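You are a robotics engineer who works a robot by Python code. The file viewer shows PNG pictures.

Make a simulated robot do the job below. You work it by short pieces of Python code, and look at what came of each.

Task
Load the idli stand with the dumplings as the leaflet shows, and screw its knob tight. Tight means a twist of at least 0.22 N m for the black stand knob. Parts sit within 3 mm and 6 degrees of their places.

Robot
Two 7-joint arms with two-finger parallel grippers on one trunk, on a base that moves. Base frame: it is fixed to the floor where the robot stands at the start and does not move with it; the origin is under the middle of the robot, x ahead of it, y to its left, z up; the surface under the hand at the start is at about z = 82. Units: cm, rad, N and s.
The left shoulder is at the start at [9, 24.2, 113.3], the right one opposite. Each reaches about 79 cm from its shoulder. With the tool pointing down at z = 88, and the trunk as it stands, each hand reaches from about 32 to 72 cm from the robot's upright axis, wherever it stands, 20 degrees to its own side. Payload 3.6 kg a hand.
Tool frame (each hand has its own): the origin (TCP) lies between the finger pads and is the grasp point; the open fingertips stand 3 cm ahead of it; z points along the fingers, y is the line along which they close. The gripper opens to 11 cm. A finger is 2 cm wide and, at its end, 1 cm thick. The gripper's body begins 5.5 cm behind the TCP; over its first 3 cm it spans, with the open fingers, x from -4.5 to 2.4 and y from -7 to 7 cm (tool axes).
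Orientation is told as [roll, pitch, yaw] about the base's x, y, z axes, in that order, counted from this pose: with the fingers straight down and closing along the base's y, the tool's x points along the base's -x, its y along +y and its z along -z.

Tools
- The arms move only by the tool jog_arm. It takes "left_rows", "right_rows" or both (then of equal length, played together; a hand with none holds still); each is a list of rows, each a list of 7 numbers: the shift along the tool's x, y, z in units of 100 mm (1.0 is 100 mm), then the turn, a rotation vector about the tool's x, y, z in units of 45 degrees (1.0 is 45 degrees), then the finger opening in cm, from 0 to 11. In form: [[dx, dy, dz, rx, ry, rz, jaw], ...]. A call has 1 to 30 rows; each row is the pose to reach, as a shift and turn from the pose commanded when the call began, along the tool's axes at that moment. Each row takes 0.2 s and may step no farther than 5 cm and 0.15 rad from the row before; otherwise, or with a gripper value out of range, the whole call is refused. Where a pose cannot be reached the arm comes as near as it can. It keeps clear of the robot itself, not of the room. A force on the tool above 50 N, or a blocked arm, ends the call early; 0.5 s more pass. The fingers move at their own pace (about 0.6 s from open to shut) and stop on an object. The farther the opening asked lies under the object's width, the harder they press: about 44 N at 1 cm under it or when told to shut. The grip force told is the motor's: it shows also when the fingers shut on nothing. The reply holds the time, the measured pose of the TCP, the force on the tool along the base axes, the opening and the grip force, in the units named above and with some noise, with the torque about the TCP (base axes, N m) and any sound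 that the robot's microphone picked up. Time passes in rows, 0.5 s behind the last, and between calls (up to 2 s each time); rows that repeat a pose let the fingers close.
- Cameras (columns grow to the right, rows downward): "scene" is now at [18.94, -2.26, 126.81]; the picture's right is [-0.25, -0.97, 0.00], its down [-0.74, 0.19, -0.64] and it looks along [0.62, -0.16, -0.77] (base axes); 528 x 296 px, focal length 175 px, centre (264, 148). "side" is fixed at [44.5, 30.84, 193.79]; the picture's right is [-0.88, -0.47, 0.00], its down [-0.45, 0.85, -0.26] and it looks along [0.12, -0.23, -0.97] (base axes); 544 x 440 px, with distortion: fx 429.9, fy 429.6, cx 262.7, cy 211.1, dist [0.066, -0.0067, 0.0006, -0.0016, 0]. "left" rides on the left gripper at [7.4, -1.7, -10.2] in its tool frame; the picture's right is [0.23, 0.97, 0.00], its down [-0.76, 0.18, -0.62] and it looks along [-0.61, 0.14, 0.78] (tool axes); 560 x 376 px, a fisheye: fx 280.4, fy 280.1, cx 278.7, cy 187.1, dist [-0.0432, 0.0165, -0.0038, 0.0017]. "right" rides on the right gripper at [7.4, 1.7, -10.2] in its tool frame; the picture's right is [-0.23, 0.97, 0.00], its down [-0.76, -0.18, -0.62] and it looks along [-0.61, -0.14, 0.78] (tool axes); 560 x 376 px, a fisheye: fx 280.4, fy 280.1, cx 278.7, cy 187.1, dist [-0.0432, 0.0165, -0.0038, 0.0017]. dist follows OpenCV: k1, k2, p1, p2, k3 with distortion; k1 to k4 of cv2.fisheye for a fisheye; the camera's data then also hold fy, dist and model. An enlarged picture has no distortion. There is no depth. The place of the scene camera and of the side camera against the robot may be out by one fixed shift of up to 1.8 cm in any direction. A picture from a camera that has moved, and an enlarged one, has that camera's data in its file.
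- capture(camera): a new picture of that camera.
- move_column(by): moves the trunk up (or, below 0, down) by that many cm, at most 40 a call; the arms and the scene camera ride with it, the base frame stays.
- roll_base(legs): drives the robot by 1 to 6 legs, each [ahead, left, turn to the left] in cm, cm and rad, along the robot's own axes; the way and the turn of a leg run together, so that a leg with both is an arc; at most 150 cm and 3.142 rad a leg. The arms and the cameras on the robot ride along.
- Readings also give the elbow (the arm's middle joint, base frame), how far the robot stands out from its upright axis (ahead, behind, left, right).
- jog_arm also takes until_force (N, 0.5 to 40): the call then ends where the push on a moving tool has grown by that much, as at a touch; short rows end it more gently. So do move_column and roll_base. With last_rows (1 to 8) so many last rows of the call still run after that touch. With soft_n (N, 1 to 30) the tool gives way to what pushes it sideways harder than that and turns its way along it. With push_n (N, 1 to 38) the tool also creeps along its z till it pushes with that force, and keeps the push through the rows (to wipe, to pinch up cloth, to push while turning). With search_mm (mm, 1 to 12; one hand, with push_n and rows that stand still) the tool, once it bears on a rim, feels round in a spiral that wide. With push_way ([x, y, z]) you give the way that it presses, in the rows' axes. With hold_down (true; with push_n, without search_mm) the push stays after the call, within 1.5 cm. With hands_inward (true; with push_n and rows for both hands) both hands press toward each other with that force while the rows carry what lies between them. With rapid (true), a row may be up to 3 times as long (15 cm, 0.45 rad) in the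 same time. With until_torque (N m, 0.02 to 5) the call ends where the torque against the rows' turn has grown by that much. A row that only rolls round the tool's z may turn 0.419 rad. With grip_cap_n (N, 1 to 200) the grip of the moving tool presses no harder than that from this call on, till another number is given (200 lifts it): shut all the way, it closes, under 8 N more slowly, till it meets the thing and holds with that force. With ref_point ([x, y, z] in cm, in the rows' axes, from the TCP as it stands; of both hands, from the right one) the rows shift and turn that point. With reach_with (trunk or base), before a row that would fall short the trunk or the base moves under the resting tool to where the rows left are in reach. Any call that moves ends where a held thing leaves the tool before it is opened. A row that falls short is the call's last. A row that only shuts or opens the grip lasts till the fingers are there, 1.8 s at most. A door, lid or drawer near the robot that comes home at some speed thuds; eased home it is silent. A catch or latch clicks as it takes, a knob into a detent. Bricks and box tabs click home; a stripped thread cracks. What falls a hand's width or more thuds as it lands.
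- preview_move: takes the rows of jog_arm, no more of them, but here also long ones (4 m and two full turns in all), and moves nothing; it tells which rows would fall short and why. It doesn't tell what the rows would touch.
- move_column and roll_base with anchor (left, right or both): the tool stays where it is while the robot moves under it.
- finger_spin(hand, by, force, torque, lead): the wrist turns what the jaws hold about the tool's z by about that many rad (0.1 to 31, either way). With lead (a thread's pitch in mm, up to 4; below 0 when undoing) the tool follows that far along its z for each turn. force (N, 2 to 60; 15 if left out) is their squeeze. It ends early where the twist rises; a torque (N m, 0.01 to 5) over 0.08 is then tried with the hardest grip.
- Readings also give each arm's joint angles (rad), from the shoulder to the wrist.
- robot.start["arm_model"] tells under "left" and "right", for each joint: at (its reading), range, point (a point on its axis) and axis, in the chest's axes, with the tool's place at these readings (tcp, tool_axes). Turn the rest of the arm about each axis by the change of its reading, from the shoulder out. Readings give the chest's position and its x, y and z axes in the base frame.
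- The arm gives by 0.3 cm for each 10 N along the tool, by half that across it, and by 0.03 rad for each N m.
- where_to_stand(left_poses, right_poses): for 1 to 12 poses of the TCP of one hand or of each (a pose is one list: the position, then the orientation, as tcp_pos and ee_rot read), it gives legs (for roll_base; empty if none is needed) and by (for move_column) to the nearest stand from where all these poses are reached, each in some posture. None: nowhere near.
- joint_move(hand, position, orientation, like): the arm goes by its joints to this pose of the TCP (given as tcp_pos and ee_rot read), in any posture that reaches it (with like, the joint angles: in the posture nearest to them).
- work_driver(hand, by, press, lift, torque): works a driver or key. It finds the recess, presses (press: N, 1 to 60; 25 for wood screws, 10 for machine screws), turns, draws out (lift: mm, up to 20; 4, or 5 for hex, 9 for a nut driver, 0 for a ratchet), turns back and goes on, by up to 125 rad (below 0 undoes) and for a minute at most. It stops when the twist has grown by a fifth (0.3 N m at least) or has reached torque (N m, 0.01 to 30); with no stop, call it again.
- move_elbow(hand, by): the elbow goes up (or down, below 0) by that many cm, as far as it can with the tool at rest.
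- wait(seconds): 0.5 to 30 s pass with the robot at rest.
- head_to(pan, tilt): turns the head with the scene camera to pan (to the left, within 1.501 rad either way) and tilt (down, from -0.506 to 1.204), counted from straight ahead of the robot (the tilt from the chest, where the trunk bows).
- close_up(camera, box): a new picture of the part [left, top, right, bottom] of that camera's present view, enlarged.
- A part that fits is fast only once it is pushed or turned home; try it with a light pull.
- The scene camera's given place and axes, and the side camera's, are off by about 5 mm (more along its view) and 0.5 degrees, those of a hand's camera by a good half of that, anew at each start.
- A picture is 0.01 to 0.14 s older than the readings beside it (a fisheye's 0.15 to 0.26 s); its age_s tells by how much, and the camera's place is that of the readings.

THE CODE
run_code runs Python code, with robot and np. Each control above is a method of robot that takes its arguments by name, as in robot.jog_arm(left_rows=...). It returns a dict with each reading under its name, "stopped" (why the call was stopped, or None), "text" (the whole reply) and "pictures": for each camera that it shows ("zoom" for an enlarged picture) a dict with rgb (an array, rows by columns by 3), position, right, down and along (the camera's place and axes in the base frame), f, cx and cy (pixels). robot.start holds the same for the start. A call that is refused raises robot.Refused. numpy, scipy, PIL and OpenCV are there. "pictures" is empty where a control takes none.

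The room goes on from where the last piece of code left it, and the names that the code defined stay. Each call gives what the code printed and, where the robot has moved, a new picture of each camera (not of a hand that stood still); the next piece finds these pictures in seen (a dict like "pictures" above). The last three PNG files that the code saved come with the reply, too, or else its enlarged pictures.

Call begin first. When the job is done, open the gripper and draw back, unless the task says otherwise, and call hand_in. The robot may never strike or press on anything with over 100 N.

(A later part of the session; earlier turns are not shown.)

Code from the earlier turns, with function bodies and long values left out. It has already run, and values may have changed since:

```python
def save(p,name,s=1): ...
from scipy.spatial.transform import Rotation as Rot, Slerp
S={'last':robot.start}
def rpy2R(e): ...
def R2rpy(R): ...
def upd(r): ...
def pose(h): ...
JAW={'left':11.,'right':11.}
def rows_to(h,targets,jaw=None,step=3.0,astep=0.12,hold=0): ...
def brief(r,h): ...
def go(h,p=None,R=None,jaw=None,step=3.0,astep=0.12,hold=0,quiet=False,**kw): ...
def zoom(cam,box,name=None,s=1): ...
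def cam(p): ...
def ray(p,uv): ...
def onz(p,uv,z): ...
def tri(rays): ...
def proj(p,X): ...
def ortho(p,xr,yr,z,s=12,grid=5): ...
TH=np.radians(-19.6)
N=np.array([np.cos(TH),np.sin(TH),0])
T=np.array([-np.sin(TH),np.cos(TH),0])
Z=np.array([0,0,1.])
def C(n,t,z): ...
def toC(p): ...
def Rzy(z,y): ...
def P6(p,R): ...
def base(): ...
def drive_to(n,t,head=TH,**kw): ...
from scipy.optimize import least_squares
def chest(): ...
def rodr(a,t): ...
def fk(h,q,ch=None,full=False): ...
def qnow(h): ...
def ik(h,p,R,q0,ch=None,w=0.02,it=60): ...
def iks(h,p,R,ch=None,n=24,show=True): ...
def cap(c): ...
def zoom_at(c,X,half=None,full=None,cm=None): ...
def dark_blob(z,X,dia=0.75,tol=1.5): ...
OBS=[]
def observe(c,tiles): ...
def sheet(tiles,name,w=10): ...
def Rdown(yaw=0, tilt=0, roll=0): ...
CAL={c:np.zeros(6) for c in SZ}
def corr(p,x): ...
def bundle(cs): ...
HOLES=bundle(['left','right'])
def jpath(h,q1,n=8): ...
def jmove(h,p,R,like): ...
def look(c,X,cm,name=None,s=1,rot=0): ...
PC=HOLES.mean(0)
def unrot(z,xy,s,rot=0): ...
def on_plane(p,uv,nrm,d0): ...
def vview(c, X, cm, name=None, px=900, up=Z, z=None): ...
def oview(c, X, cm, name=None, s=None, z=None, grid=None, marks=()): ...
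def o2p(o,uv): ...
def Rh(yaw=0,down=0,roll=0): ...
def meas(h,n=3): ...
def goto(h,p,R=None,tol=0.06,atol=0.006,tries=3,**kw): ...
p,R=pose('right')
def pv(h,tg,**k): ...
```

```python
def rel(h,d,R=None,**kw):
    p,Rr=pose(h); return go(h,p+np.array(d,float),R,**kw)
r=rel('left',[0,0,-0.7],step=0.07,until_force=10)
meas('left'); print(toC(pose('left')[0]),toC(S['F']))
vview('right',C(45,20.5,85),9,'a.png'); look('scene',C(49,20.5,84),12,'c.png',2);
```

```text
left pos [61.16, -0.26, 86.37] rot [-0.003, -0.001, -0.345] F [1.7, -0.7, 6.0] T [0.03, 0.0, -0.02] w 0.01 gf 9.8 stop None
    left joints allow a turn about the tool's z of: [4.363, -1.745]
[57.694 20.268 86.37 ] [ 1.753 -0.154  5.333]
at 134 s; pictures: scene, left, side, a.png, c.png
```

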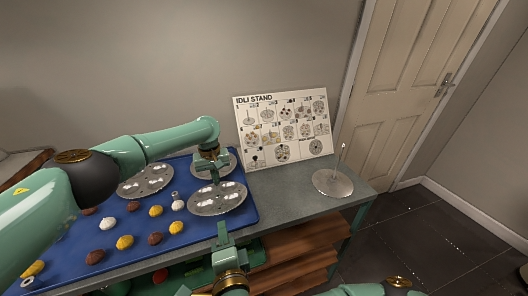

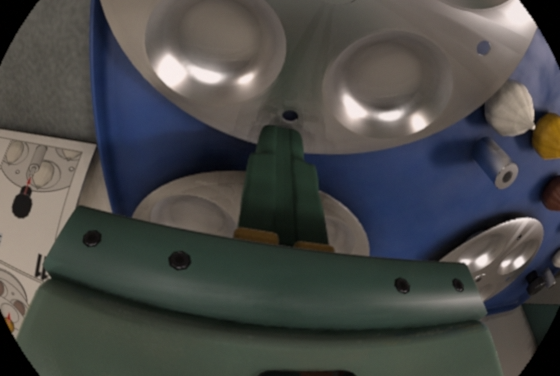

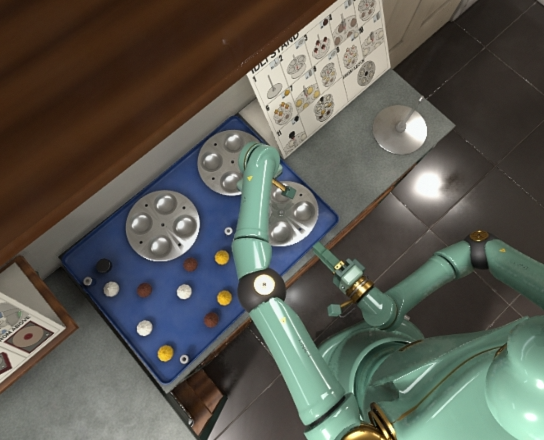

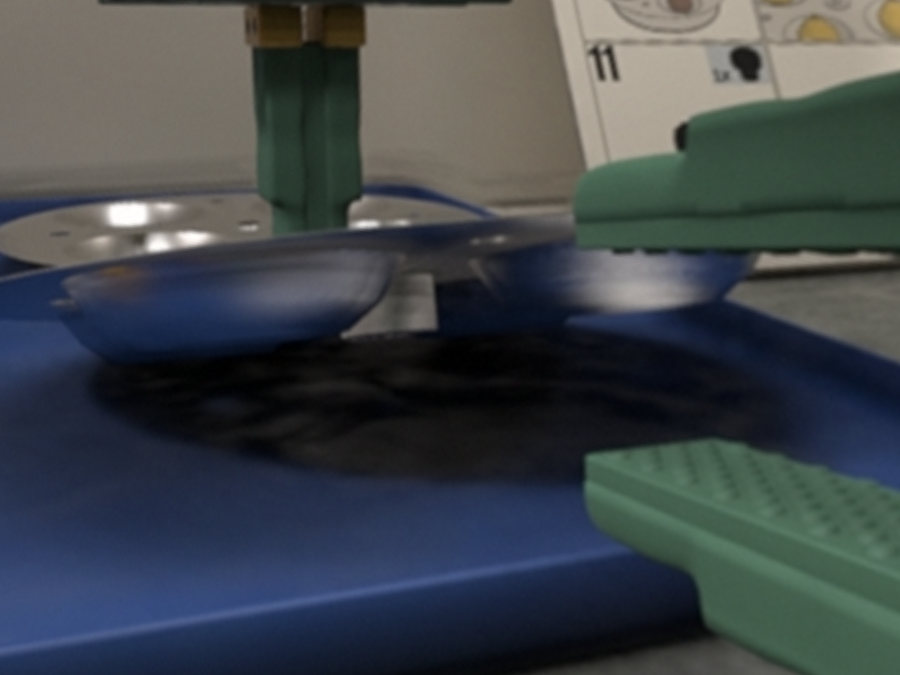

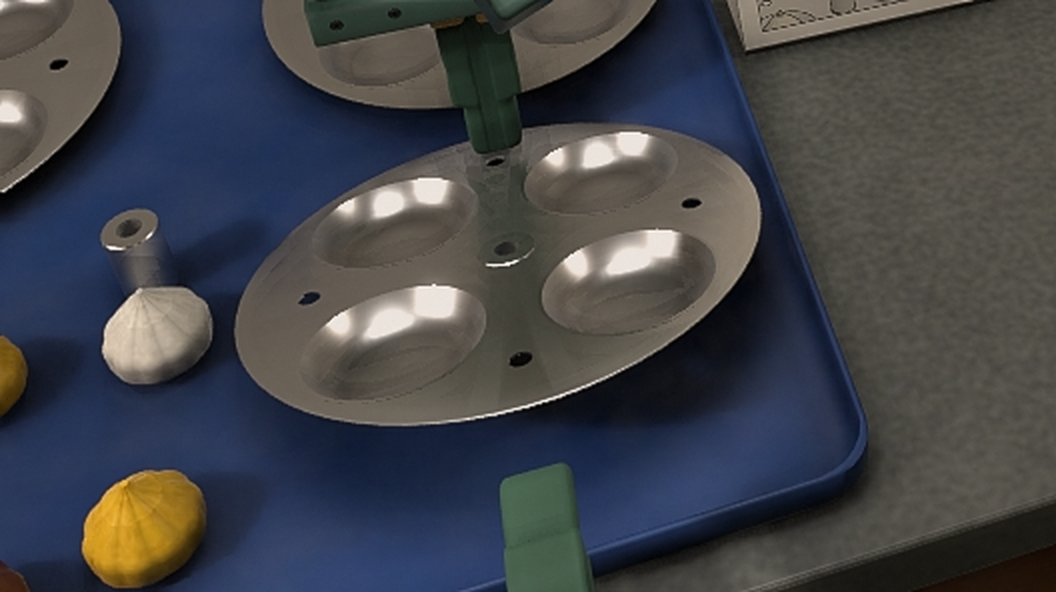

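```python
zl=look('left',C(53,20.5,85),9,'b.png',1.5)
v=vview('right',C(45,20.5,86),9,'a.png')
print(cam(zl))
# scene-camera correction from the earlier view of the four holes (position only + small turn)
def fit_fixed(c,H):
    ob=[o for o in OBS if o[0]==c]
    def res(x):
        out=[]
        for _,i,z,uv,_ in ob:
            o,d=ray(corr(z,x),uv); out+=list(np.cross(H[i]-o,d)/0.03)
        return np.r_[out,x[:3]/1.0,x[3:]/0.009]
    s=least_squares(res,np.zeros(6)); CAL[c]=s.x; print(c,s.x[:3],np.degrees(s.x[3:]),np.abs(s.fun[:-6]).max()*0.03)
fit_fixed('scene',HOLES); fit_fixed('side',HOLES)
zs=look('scene',C(49,20.5,84),12,'c.png',2)
```

```text
{'position': array([53.918,  0.702, 95.731]), 'right': array([ 0.119,  0.993, -0.002]), 'down': array([ 0.774, -0.091,  0.626]), 'along': array([ 0.622, -0.076, -0.78 ]), 'f': 215.0, 'cx': 214.1, 'cy': 361.1, 'age_s': 0.255}
scene [ 0.47   0.436 -0.758] [-0.366  0.257  0.432] 0.012024114749916492
side [0.005 0.34  0.156] [-0.007  0.266 -0.042] 0.033423092784303776
at 134 s; pictures: b.png, a.png, c.png
```

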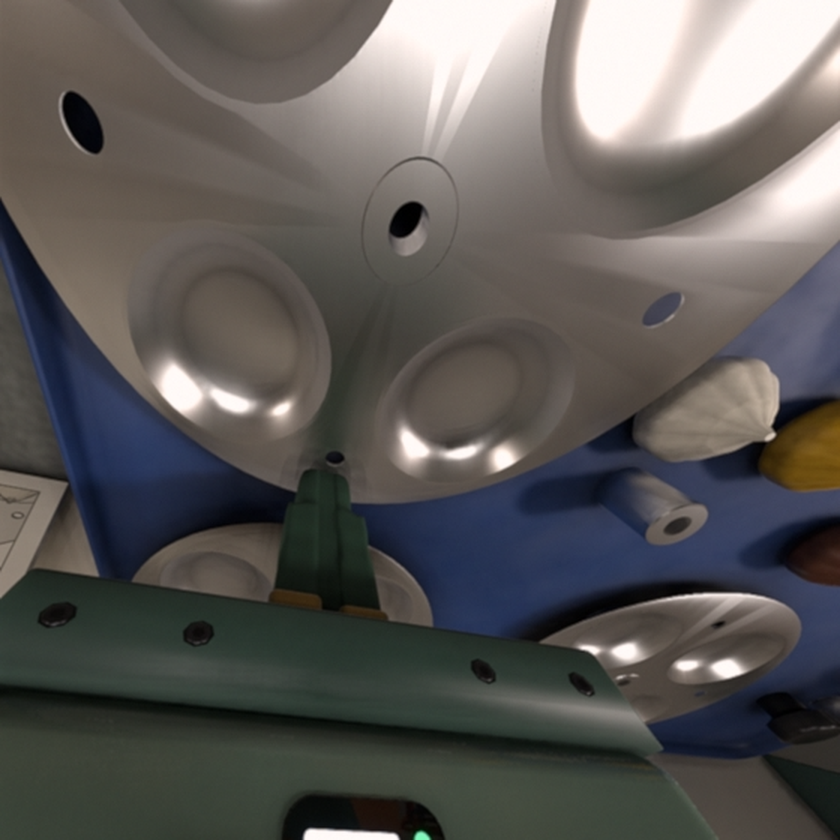

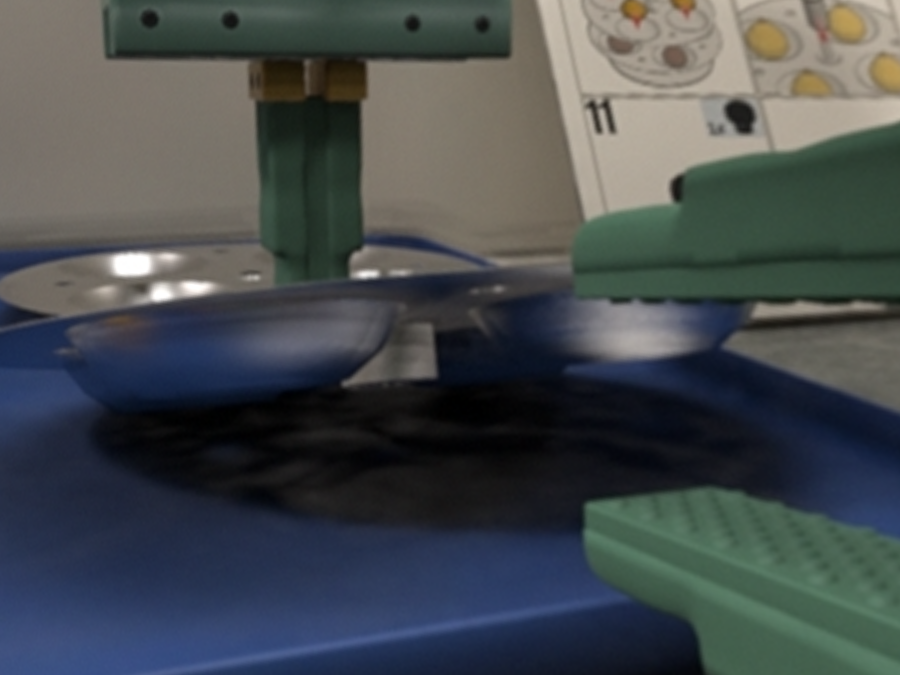

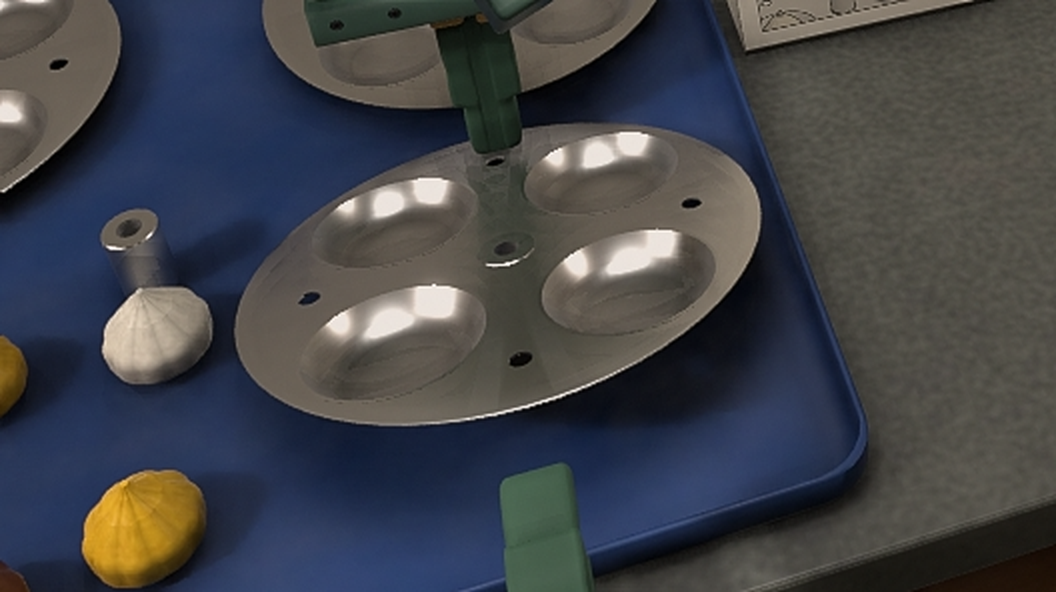

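```python
PM=np.array([[7,0,0],[0,-7,0],[-7,0,0],[0,7,0],[0,0,0.11]],float)  # far, right, near, left holes (mid-sheet), centre hole top
def fit_plate(obs,p0,Rp0):
    def res(x):
        R=Rot.from_rotvec(x[3:]).as_matrix()@Rp0; out=[]
        for z,i,uv,w in obs:
            o,d=ray(z,uv); out+=list(w*np.cross(p0+x[:3]+R@PM[i]-o,d))
        return np.r_[out,x[:3]*0.005,x[3:]*0.01]
    s=least_squares(res,np.zeros(6)); R=Rot.from_rotvec(s.x[3:]).as_matrix()@Rp0; p=p0+s.x[:3]
    e=np.degrees(Rot.from_matrix(RC.T@R).as_euler('xyz'))
    print('plate',toC(p),'roll,pitch(down),yaw',e.round(2),'res',np.linalg.norm(s.fun[:-6].reshape(-1,3),axis=1).round(2)); return p,R
RC=np.stack([N,T,Z],1)
obs=[(zs,i,unrot(zs,xy,2),0.7) for i,xy in enumerate([(495,162),(692,203),(520,359),(309,298),(504,249)])]+[(zl,i,unrot(zl,xy,1.5),1) for i,xy in [(0,(335,458)),(1,(82,122)),(3,(663,310)),(4,(409,228))]]
pp,Rp=fit_plate(obs,PC,RC); print('near rim',toC(pp-9.5*Rp[:,0]),'far rim',toC(pp+9.5*Rp[:,0]))
for u in ((400,279),(500,270),(560,265)): print(toC(on_plane(v,u,N,(pp-9.5*Rp[:,0])@N+0.1)))
```

```text
plate [49.144 20.634 85.379] roll,pitch(down),yaw [-0.83 17.02 -0.29] res [0.15 0.08 0.06 0.14 0.16 0.11 0.12 0.04 0.17]
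near rim [40.06  20.681 88.159] far rim [58.227 20.588 82.598]
[40.16  22.966 88.059]
[40.16  21.346 88.115]
[40.16  20.328 88.143]
at 134 s; pictures: none, as the robot has not moved
```

```python
Rg=Rh(0,17,0); rim=pp-9.5*Rp[:,0]; ax=Rg[:,2]
goto('right',rim-4.5*ax,Rg,jaw=2.0)
goto('right',rim-0.4*ax,Rg,step=0.5,until_force=5)
vview('right',rim+1.5*ax,4,'a.png'); look('scene',rim+3*ax,8,'c.png',2); print(qnow('right'))
```

```text
right at [35.729 20.721 89.465] err 0.05 cm 0.005 rad F [ 0.2  0.  -0.8] w 2.03
right at [39.63  20.528 88.33 ] err 0.17 cm 0.004 rad F [-0.4  0.3 -0. ] w 2.03
[ 1.086  0.059 -1.621  1.768  0.152 -1.702 -2.723]
at 150 s; pictures: scene, right, side, a.png, c.png
```

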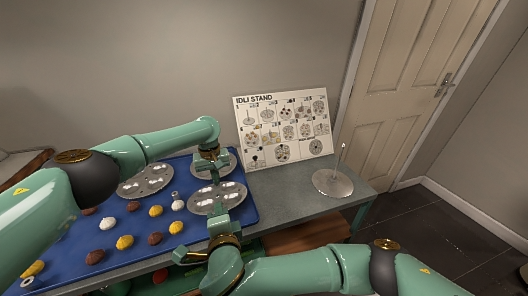

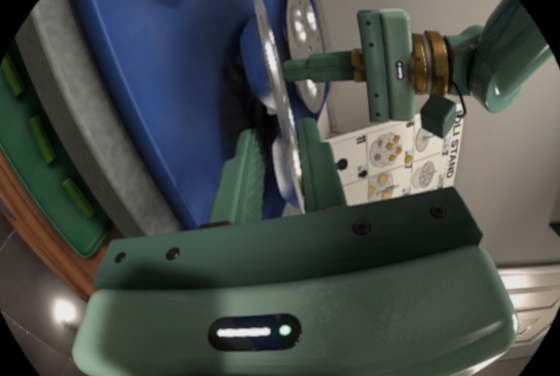

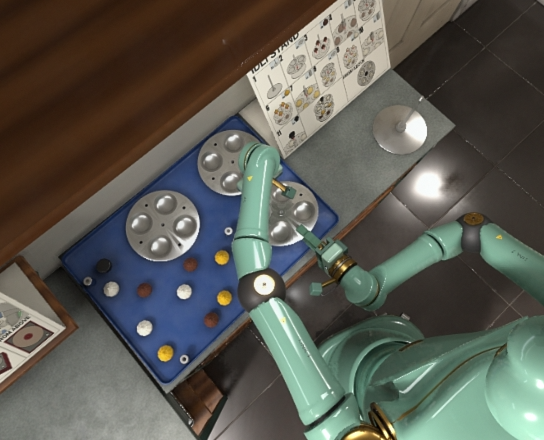

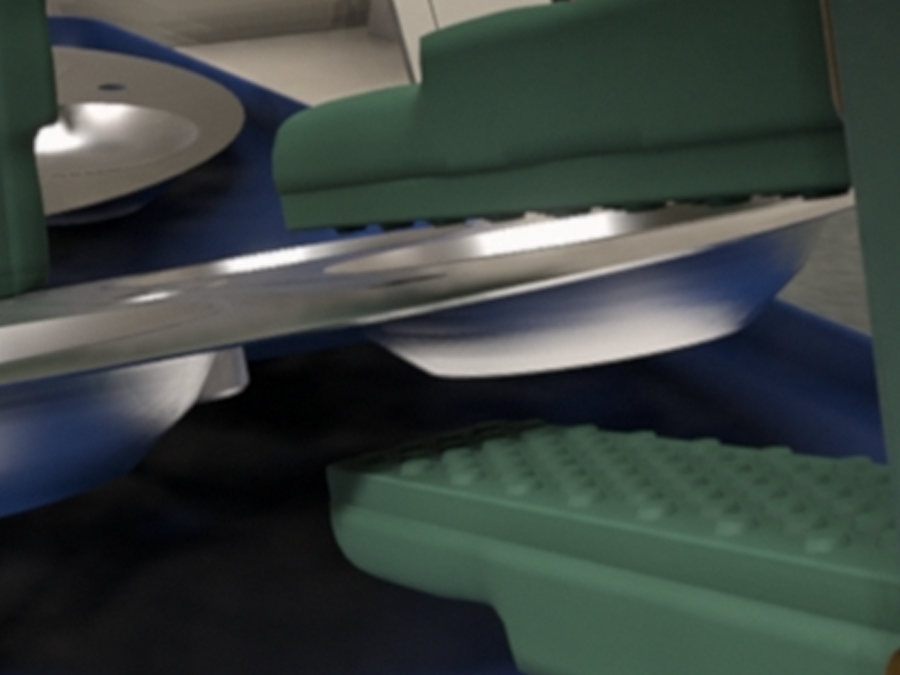

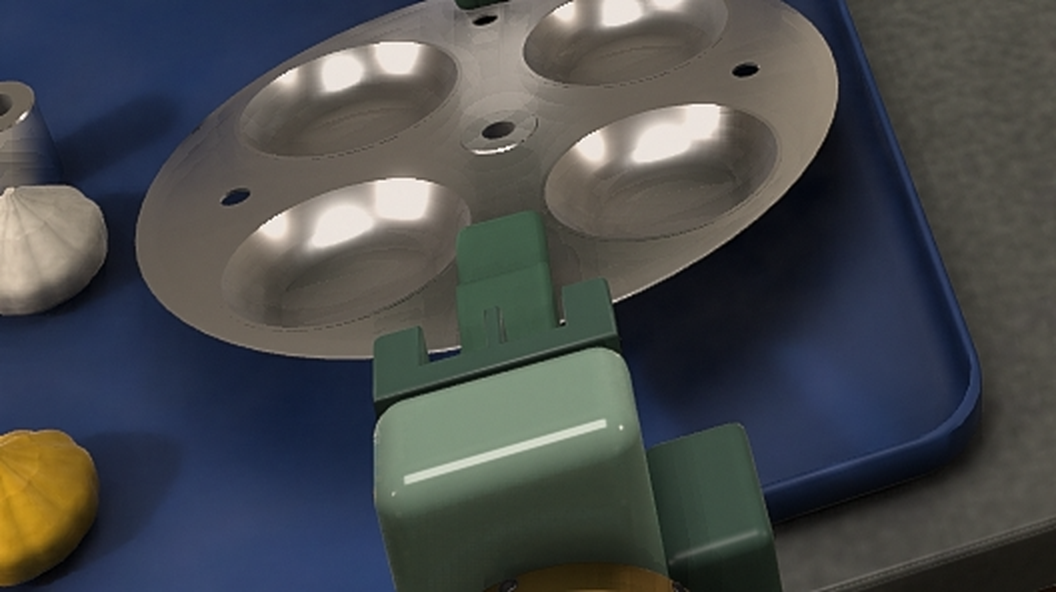

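```python
v=vview('right',rim+1.5*ax,4); p,R=meas('right')
for q in ([1,1.015,3],[1,-1.015,3],[-1,-1.015,3],[0,0,2.9],[0,1.015,2.9],[0,-1.015,2.9]): print(q,proj(v,p+R@np.array(q)))
for u in ((285,228),(328,468),(530,422)):
    X=on_plane(v,u,R[:,2],(p+3*R[:,2])@R[:,2]); print(u,R.T@(X-p))
X=on_plane(v,(412,281),R[:,0],p@R[:,0]); print('hole',R.T@(X-p),toC(X))
print(toC(pp+Rp@PM[2]),R.T@(pp+Rp@PM[2]-p))
```

```text
[1, 1.015, 3] [[295.804 240.142]]
[1, -1.015, 3] [[332.739 456.855]]
[-1, -1.015, 3] [[512.591 410.094]]
[0, 0, 2.9] [[413.481 328.583]]
[0, 1.015, 2.9] [[396.107 222.05 ]]
[0, -1.015, 2.9] [[430.592 433.513]]
(285, 228) [1.086 1.141 3.   ]
(328, 468) [ 1.066 -1.105  3.   ]
(530, 422) [-1.178 -1.175  3.   ]
hole [0.    0.454 2.778] [42.418 20.523 87.946]
[42.45  20.668 87.428] [ 0.147 -0.032  2.961]
at 151 s; pictures: scene, side, 314_zoom.png
```

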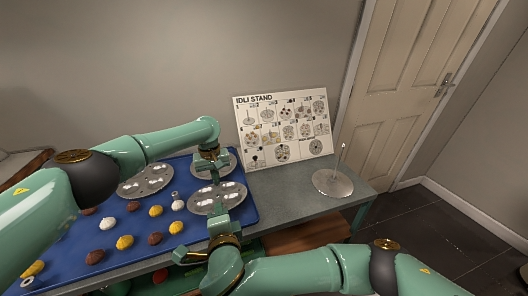

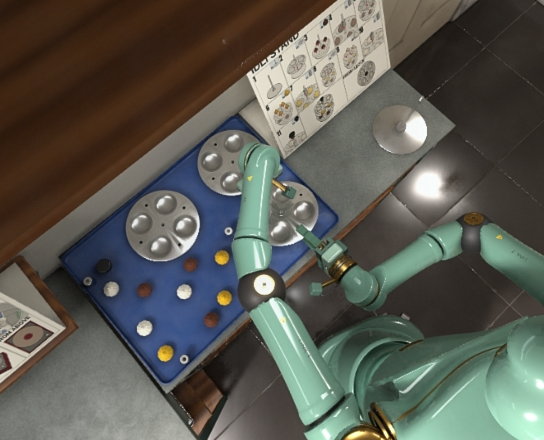

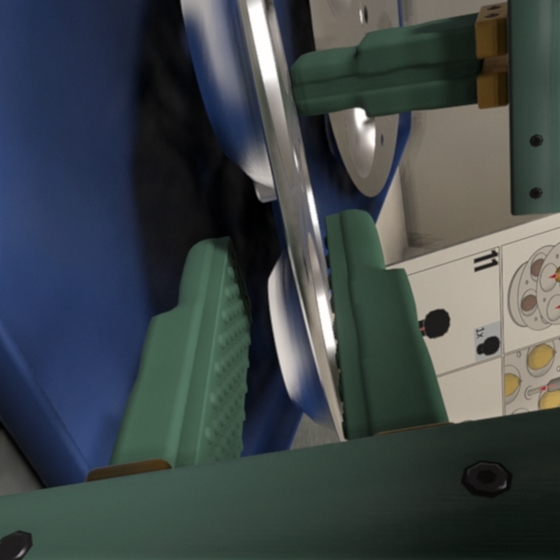

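```python
print(S['last']['left_wrist_force'],toC(pose('left')[0]))
p,R=pose('right')
goto('right',p+0.38*R[:,1]+0.05*T,Rh(0,18.5),tries=1)
def grip(h,w,n=4,**kw):
    r=upd(robot.jog_arm(**{h+'_rows':[[0,0,0,0,0,0,float(w)]]*n},**kw)); JAW[h]=w; brief(r,h); return r
grip('right',0.8,3); v=vview('right',rim+1.5*ax,4,'a.png')
p,R=pose('right')
r=grip('right',0,6); print('left F',r['left_wrist_force'])
rel('left',[0,0,3],step=0.5); meas('right'); print(toC(S['F']),toC(S['T']))
v=vview('right',rim+4*ax,8,'b.png')
```

```text
[0.2, 1.1, 3.3] [57.722 20.278 86.08 ]
right at [39.901 20.482 88.735] err 0.19 cm 0.005 rad F [-0.4 -0.1 -0.3] w 2.03
right pos [44.49, 5.9, 88.7] rot [1.249, -0.004, -1.916] F [-0.4, -0.6, 0.0] T [-0.01, -0.01, -0.01] w 0.88 gf 0.1 stop None
    right joints allow a turn about the tool's z of: [2.618, -1.222]
right pos [44.46, 5.92, 88.74] rot [1.244, -0.002, -1.915] F [0.0, -0.6, 0.1] T [0.06, 0.04, -0.04] w 0.26 gf 43.8 stop None
    right joints allow a turn about the tool's z of: [2.618, -1.222]
left F [0.5, -0.3, 4.5]
left pos [61.19, -0.15, 89.0] rot [-0.003, 0.001, -0.345] F [0.3, 0.6, 0.9] T [0.01, -0.02, 0.01] w 0.01 gf 9.7 stop None
    left joints allow a turn about the tool's z of: [4.363, -1.745]
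[-0.049  0.336  0.233] [ 0.024  0.051 -0.003]
at 160 s; pictures: scene, right, left, side, a.png, b.png
```

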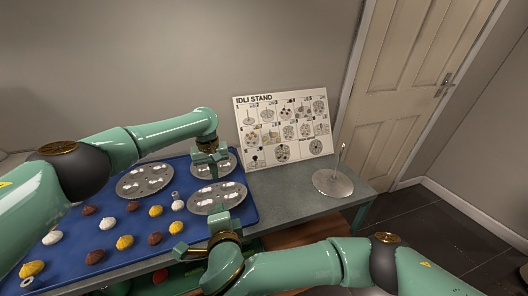

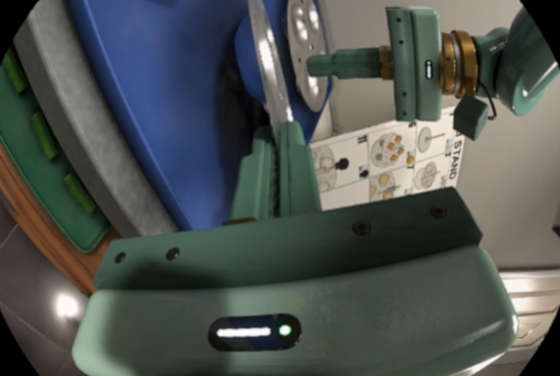

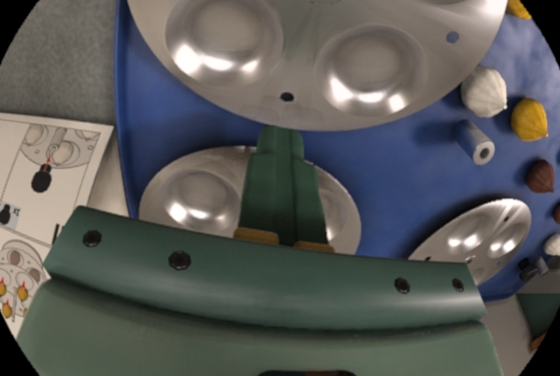

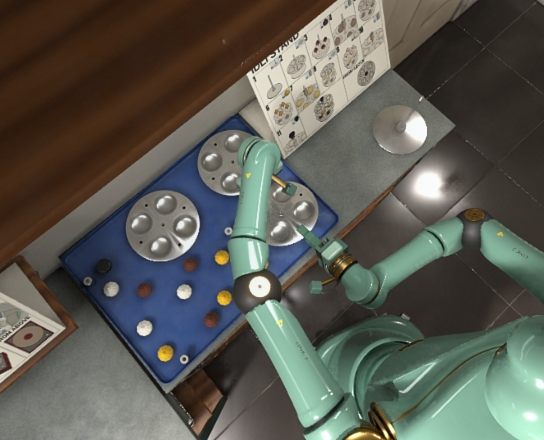

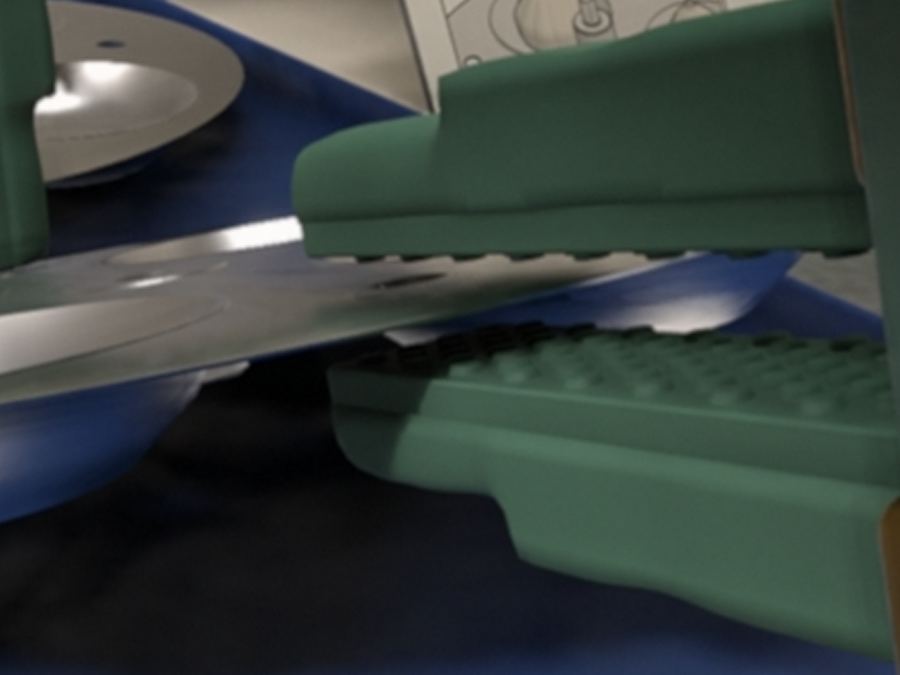

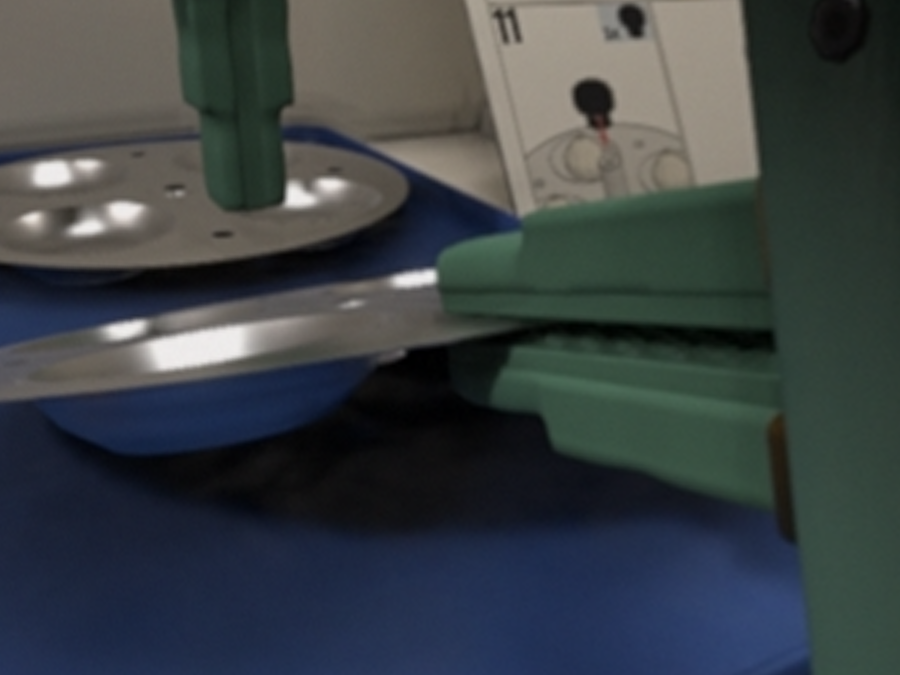

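```python
go('left',C(56,22,102),Rdown(0),quiet=True); go('left',C(47,36,108),Rdown(0),jaw=11,grip_cap_n=200)
rel('right',[0,0,3.5],step=0.5); meas('right'); print(toC(S['F']),toC(S['T']))
go('right',C(39.5,20.5,95),Rh(0,0),step=1,astep=0.04); meas('right'); print(toC(S['F']),toC(S['T']))
p,R=pose('right'); vview('right',p+9.5*R[:,2],10,'a.png');
```

```text
left pos [56.31, 18.21, 108.15] rot [-0.004, -0.008, -0.338] F [1.3, -0.6, 0.2] T [0.0, 0.01, 0.01] w 11.0 gf 0.1 stop None
    left joints allow a turn about the tool's z of: [5.411, -1.571]
right pos [44.29, 5.96, 92.3] rot [1.241, -0.006, -1.915] F [-0.3, 0.0, -0.5] T [0.03, 0.08, 0.0] w 0.26 gf 44.2 stop None
    right joints allow a turn about the tool's z of: [2.618, -1.222]
[ 0.229  0.152 -1.367] [-0.012  0.123 -0.007]
right pos [44.11, 5.89, 94.99] rot [1.578, 0.008, -1.912] F [0.1, 0.4, -2.1] T [0.04, 0.08, -0.01] w 0.26 gf 44.1 stop None
    right joints allow a turn about the tool's z of: [3.491, -1.571]
[-0.145  0.408 -1.3  ] [-0.009  0.114 -0.003]
at 171 s; pictures: scene, right, left, side, a.png
```

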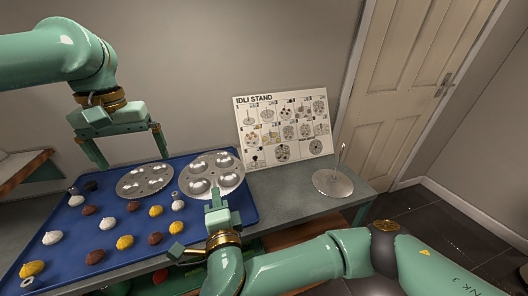

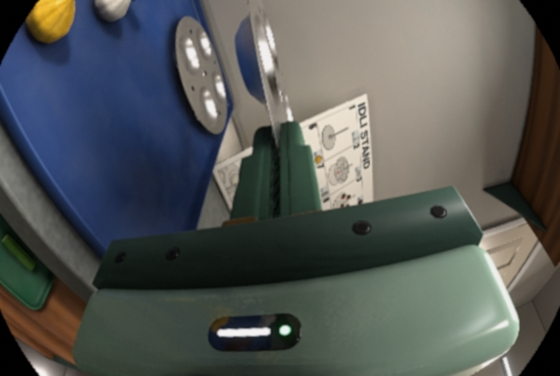

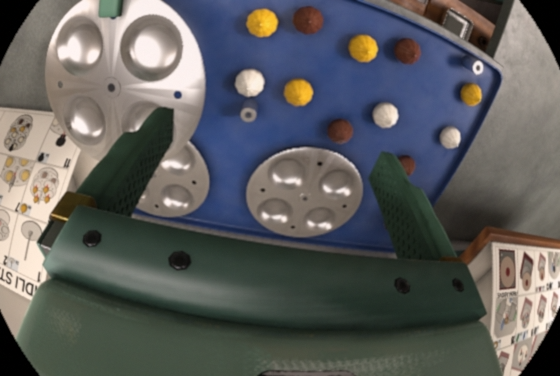

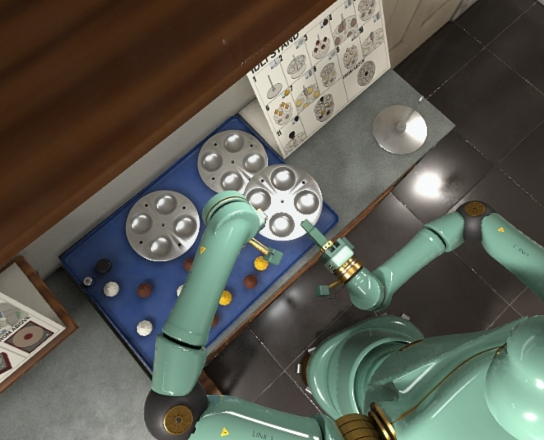

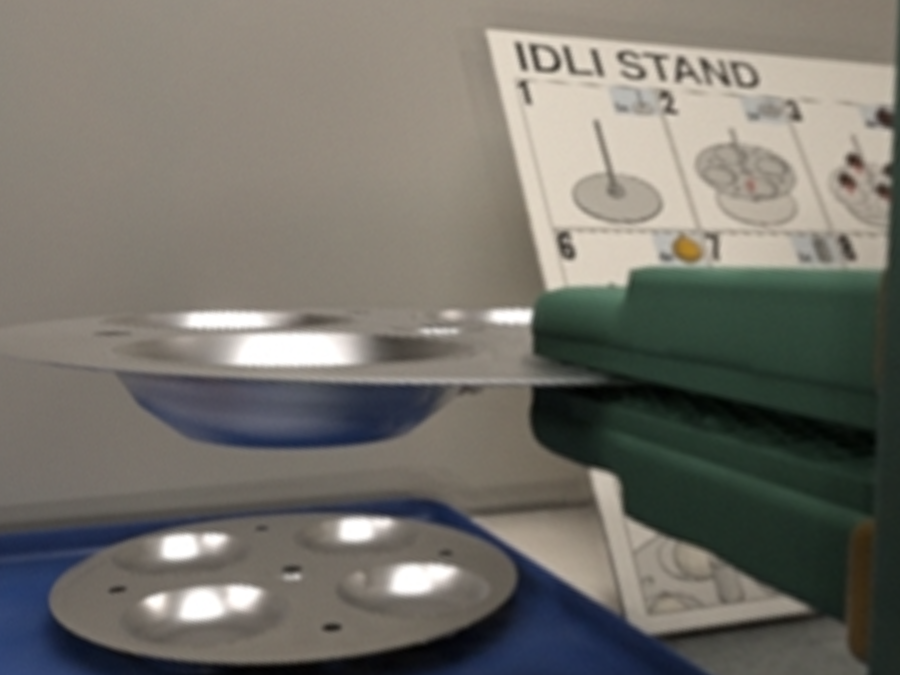

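```python
go('left',C(42,48,116),Rdown(0),quiet=True)
go('right',C(39,18,106),Rh(0,0),step=1.5,quiet=True)
drive_to(-14,-10,TH-np.radians(12))
p,R=meas('right'); print(toC(p),toC(R[:,2]),toC(S['F']),qnow('right'),toC(pose('left')[0]))
upd(robot.head_to(pan=0.0,tilt=0.65))
pv('right',[(C(35.2,-19.7,103),Rh(0,0)),(C(35.2,-19.7,86),Rh(0,0)),(C(30,-19.7,86),Rh(0,0))])
```

```text
base [-13.143  -9.297] -0.562 None
[ 36.075 -11.194 105.98 ] [0.995 0.095 0.   ] [ 0.087 -0.146 -1.233] [ 1.374  0.119 -1.55   2.063  0.278 -1.948 -2.662] [ 36.48   18.701 115.75 ]
12 every row is in reach
at 180 s; pictures: scene, right, left, side
```

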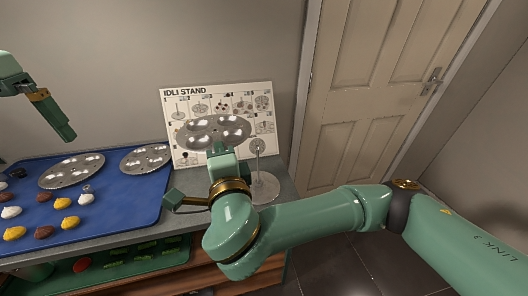

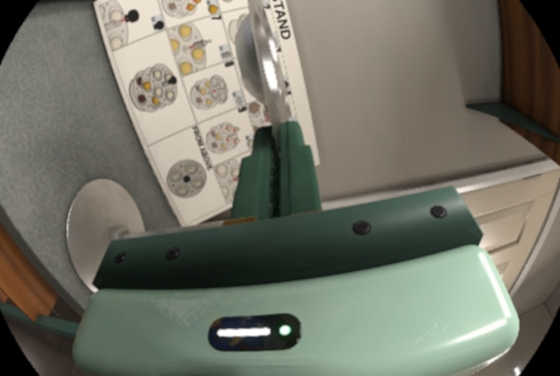

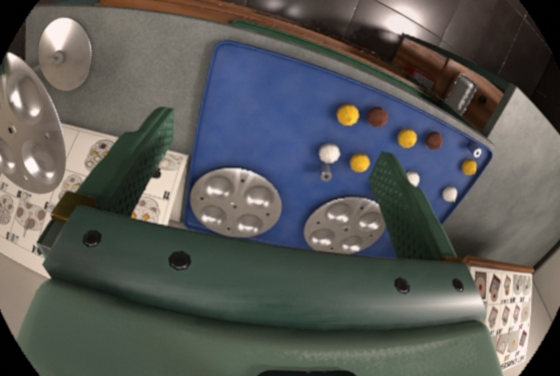

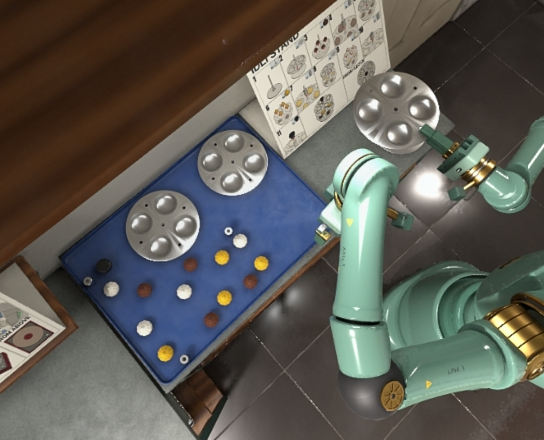

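```python
ROD=C(45.2,-19.9,99.8)
go('right',C(33,-19,108),Rh(0,0),step=1.5,quiet=True)
go('left',C(44,10,108),Rdown(-90,-10),quiet=True)
go('left',C(45,-2,98),Rdown(-90,-25)); upd(robot.wait(seconds=1))
va=vview('left',ROD,2.5,'a.png'); vb=vview('left',ROD-Z*9,12,'b.png'); vc=vview('right',ROD,2.5,'c.png')
```

```text
left pos [41.84, -17.44, 97.96] rot [0.004, -0.432, -1.916] F [0.2, -0.1, -0.1] T [-0.01, -0.02, -0.01] w 11.0 gf 0.1 stop None
    left joints allow a turn about the tool's z of: [3.491, -3.665]
at 188 s; pictures: scene, right, left, side, a.png, b.png, c.png
```

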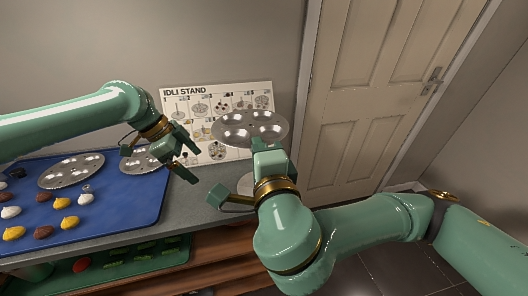

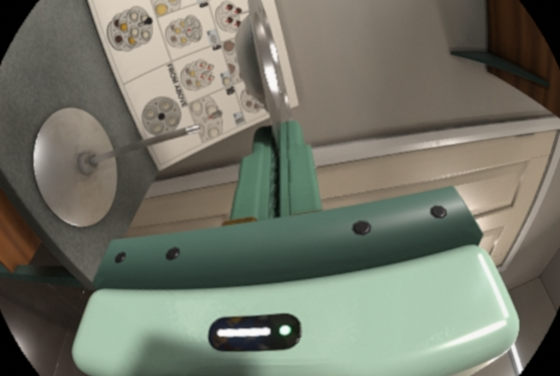

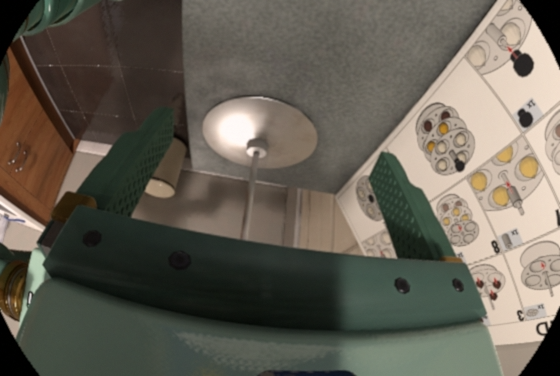

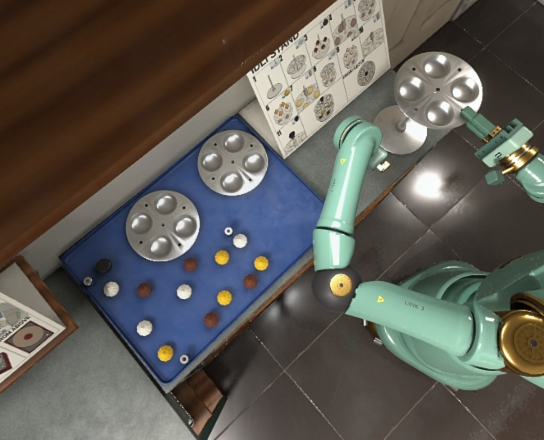

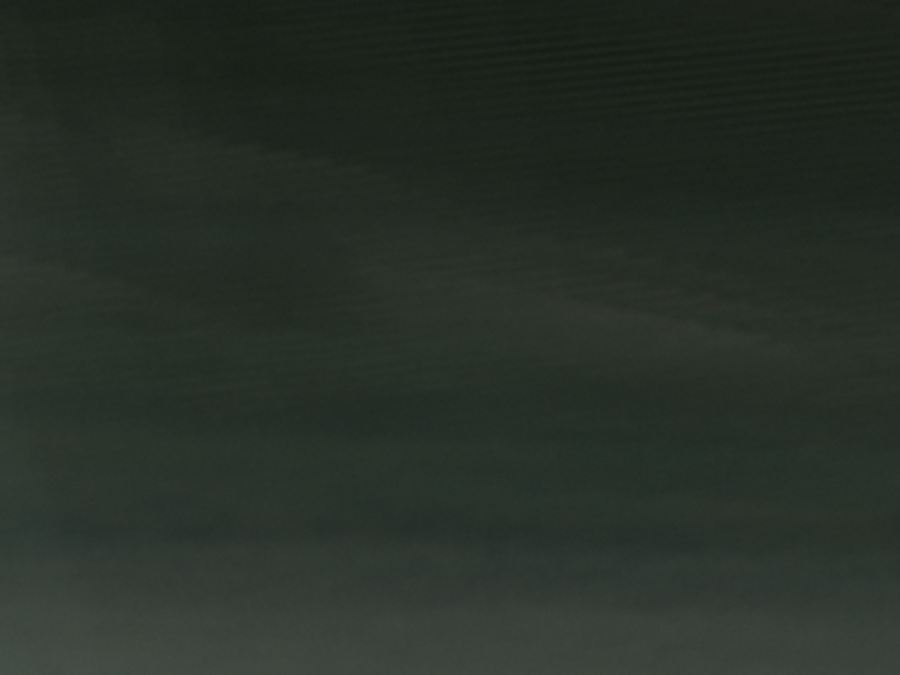

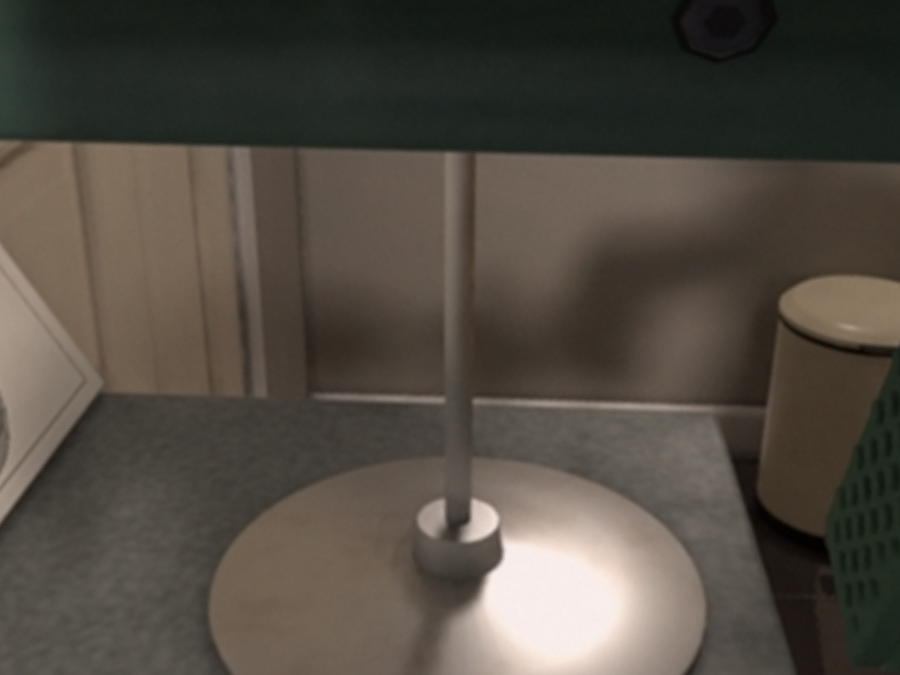

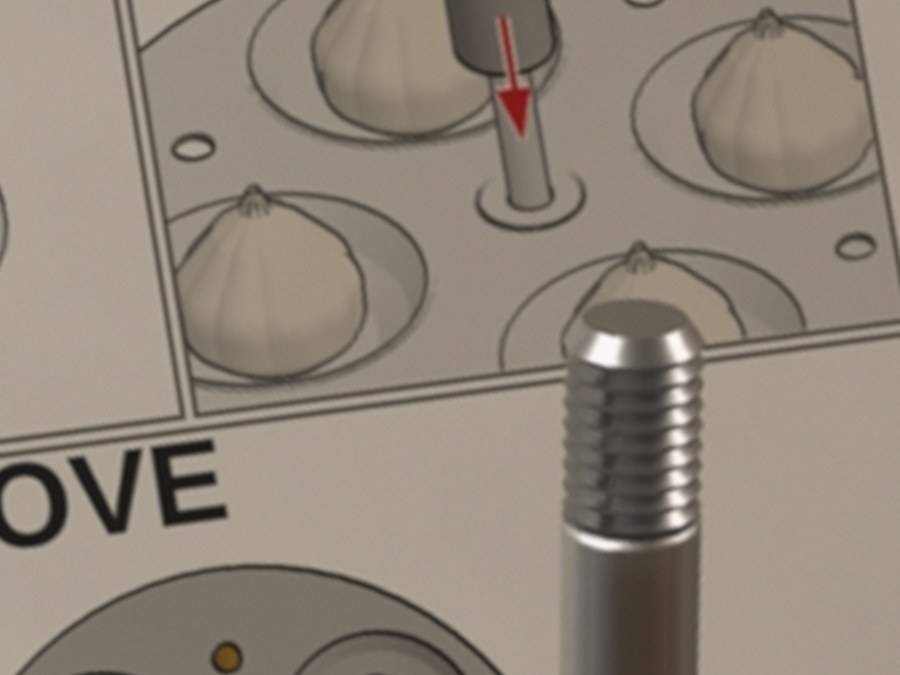

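```python
o1,d1=ray(vb,(458,515)); _,d2=ray(vb,(460,155)); nrm=np.cross(d1,d2); nrm/=np.linalg.norm(nrm); print('plane normal',toC(nrm))
tip=on_plane(vc,(635,317),nrm,o1@nrm); print('tip',toC(tip))
vd=vview('right',tip-Z*14.3,3,'a.png')
ROD=tip
go('left',C(45,5,112),Rdown(-90,-10),quiet=True)
go('right',ROD-9.9*N+Z*4,Rh(0,0),step=1.5,quiet=True)
pv('left',[(C(45,-10,116),Rdown(-90,0)),(C(45,-22,111),Rdown(-90,10))])
iks('left',C(45,-22,111),Rdown(-90,10));iks('left',C(45,-14,111),Rdown(-90,0)); print(qnow('left'))
```

```text
plane normal [-0.999 -0.054 -0.002]
tip [ 44.998 -20.922  99.865]
11 every row is in reach
  q [ 2.183  0.21  -1.786  1.1   -1.828  2.032  1.975] margin 0.61 elbow [ 29.  10. 126.] wrist [ 45. -14. 130.]
  q [ 2.048  0.222 -1.529  1.101  2.582 -2.243  0.361] margin 0.28 elbow [ 30.  10. 123.] wrist [ 45. -14. 130.]
[ 2.152  0.853 -1.62   1.518  2.639 -2.077  0.07 ]
at 191 s; pictures: scene, right, left, side, a.png
```

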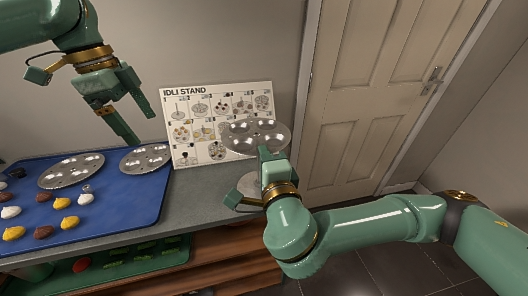

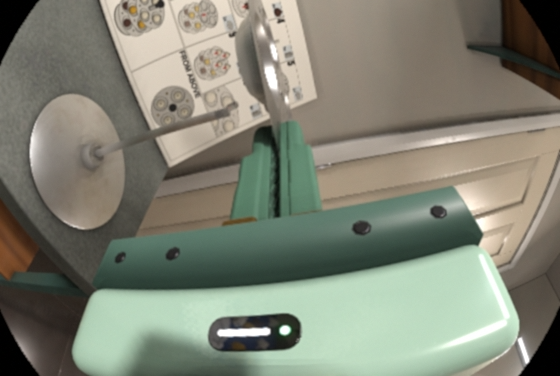

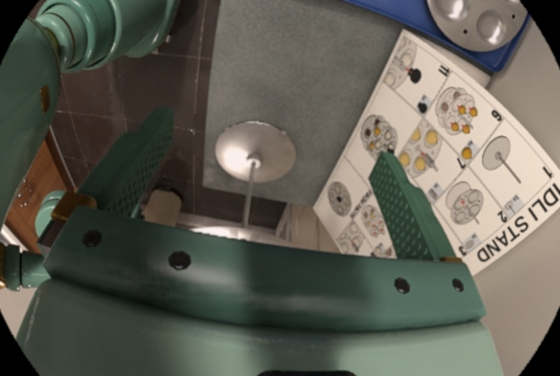

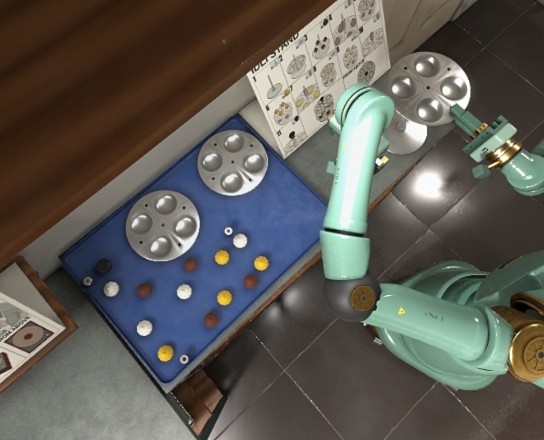

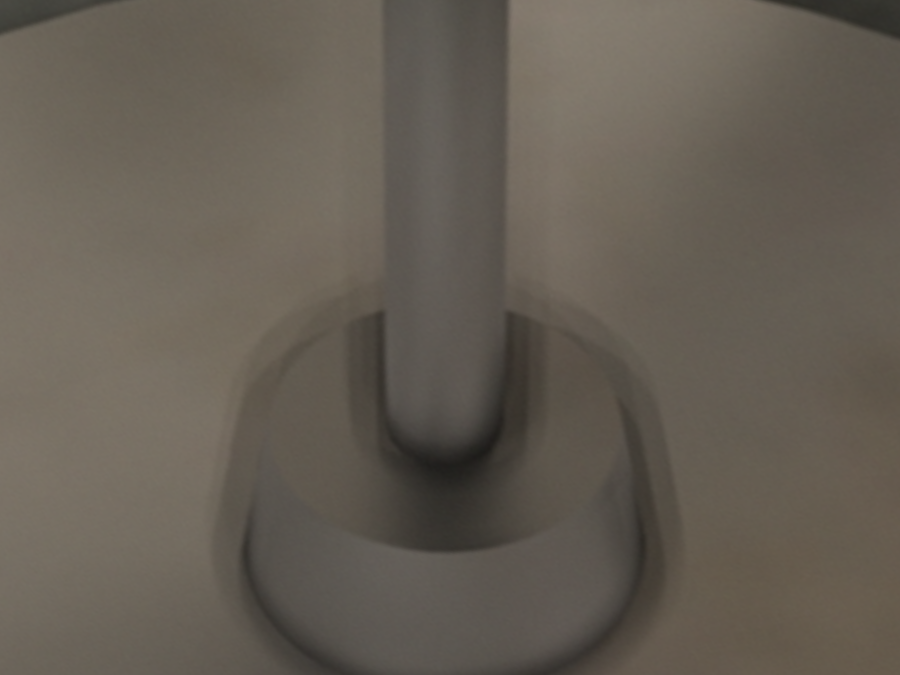

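```python
print('collar top',toC(on_plane(vd,(445,424),N,ROD@N)))
def cam_off(h):
    c=corr(cap(h),CAL[h]); p,R=pose(h); return R.T@(c['position']-p)
CO={h:cam_off(h) for h in('left','right')}; print(CO)
def cam_over(X,hgt,R): return np.array(X)+Z*hgt-R@CO['left']
RL=Rdown(90,12); tl=cam_over(ROD,19,RL); print(toC(tl))
pv('left',[(C(45,0,118),Rdown(0,0)),(C(45,-5,118),RL),(tl,RL)])
go('left',C(45,0,118),Rdown(0,0),quiet=True); go('left',C(45,-5,118),RL,quiet=True)
goto('left',tl,RL,jaw=8)
p,R=meas('right'); print(toC(p))
o=oview('left',np.r_[ROD[:2],p[2]+0.1],10,'a.png',grid=2); o2=oview('left',np.r_[ROD[:2],p[2]+0.15],1.5,'b.png',marks=[(ROD,0.3)])
```

```text
collar top [ 44.998 -20.886  84.76 ]
{'left': array([ 7.168, -1.662, -9.4  ]), 'right': array([  7.197,   1.681, -10.942])}
[ 43.336 -15.866 108.181]
10 left hand would fall short: row 8 (row 8: joint 5, 7 at its end (1 is at the shoulder); short by 0.3 cm and 0.07 rad; another posture of the arm reaches the last pose; with reach_with the robot looks for a place from which the rows are in reach)
left at [ 43.5   -15.888 108.18 ] err 0.17 cm 0.004 rad F [ 0.1 -0.1  0. ] w 8.0
[ 35.307 -20.752 103.73 ]
at 206 s; pictures: scene, left, side, a.png, b.png
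```

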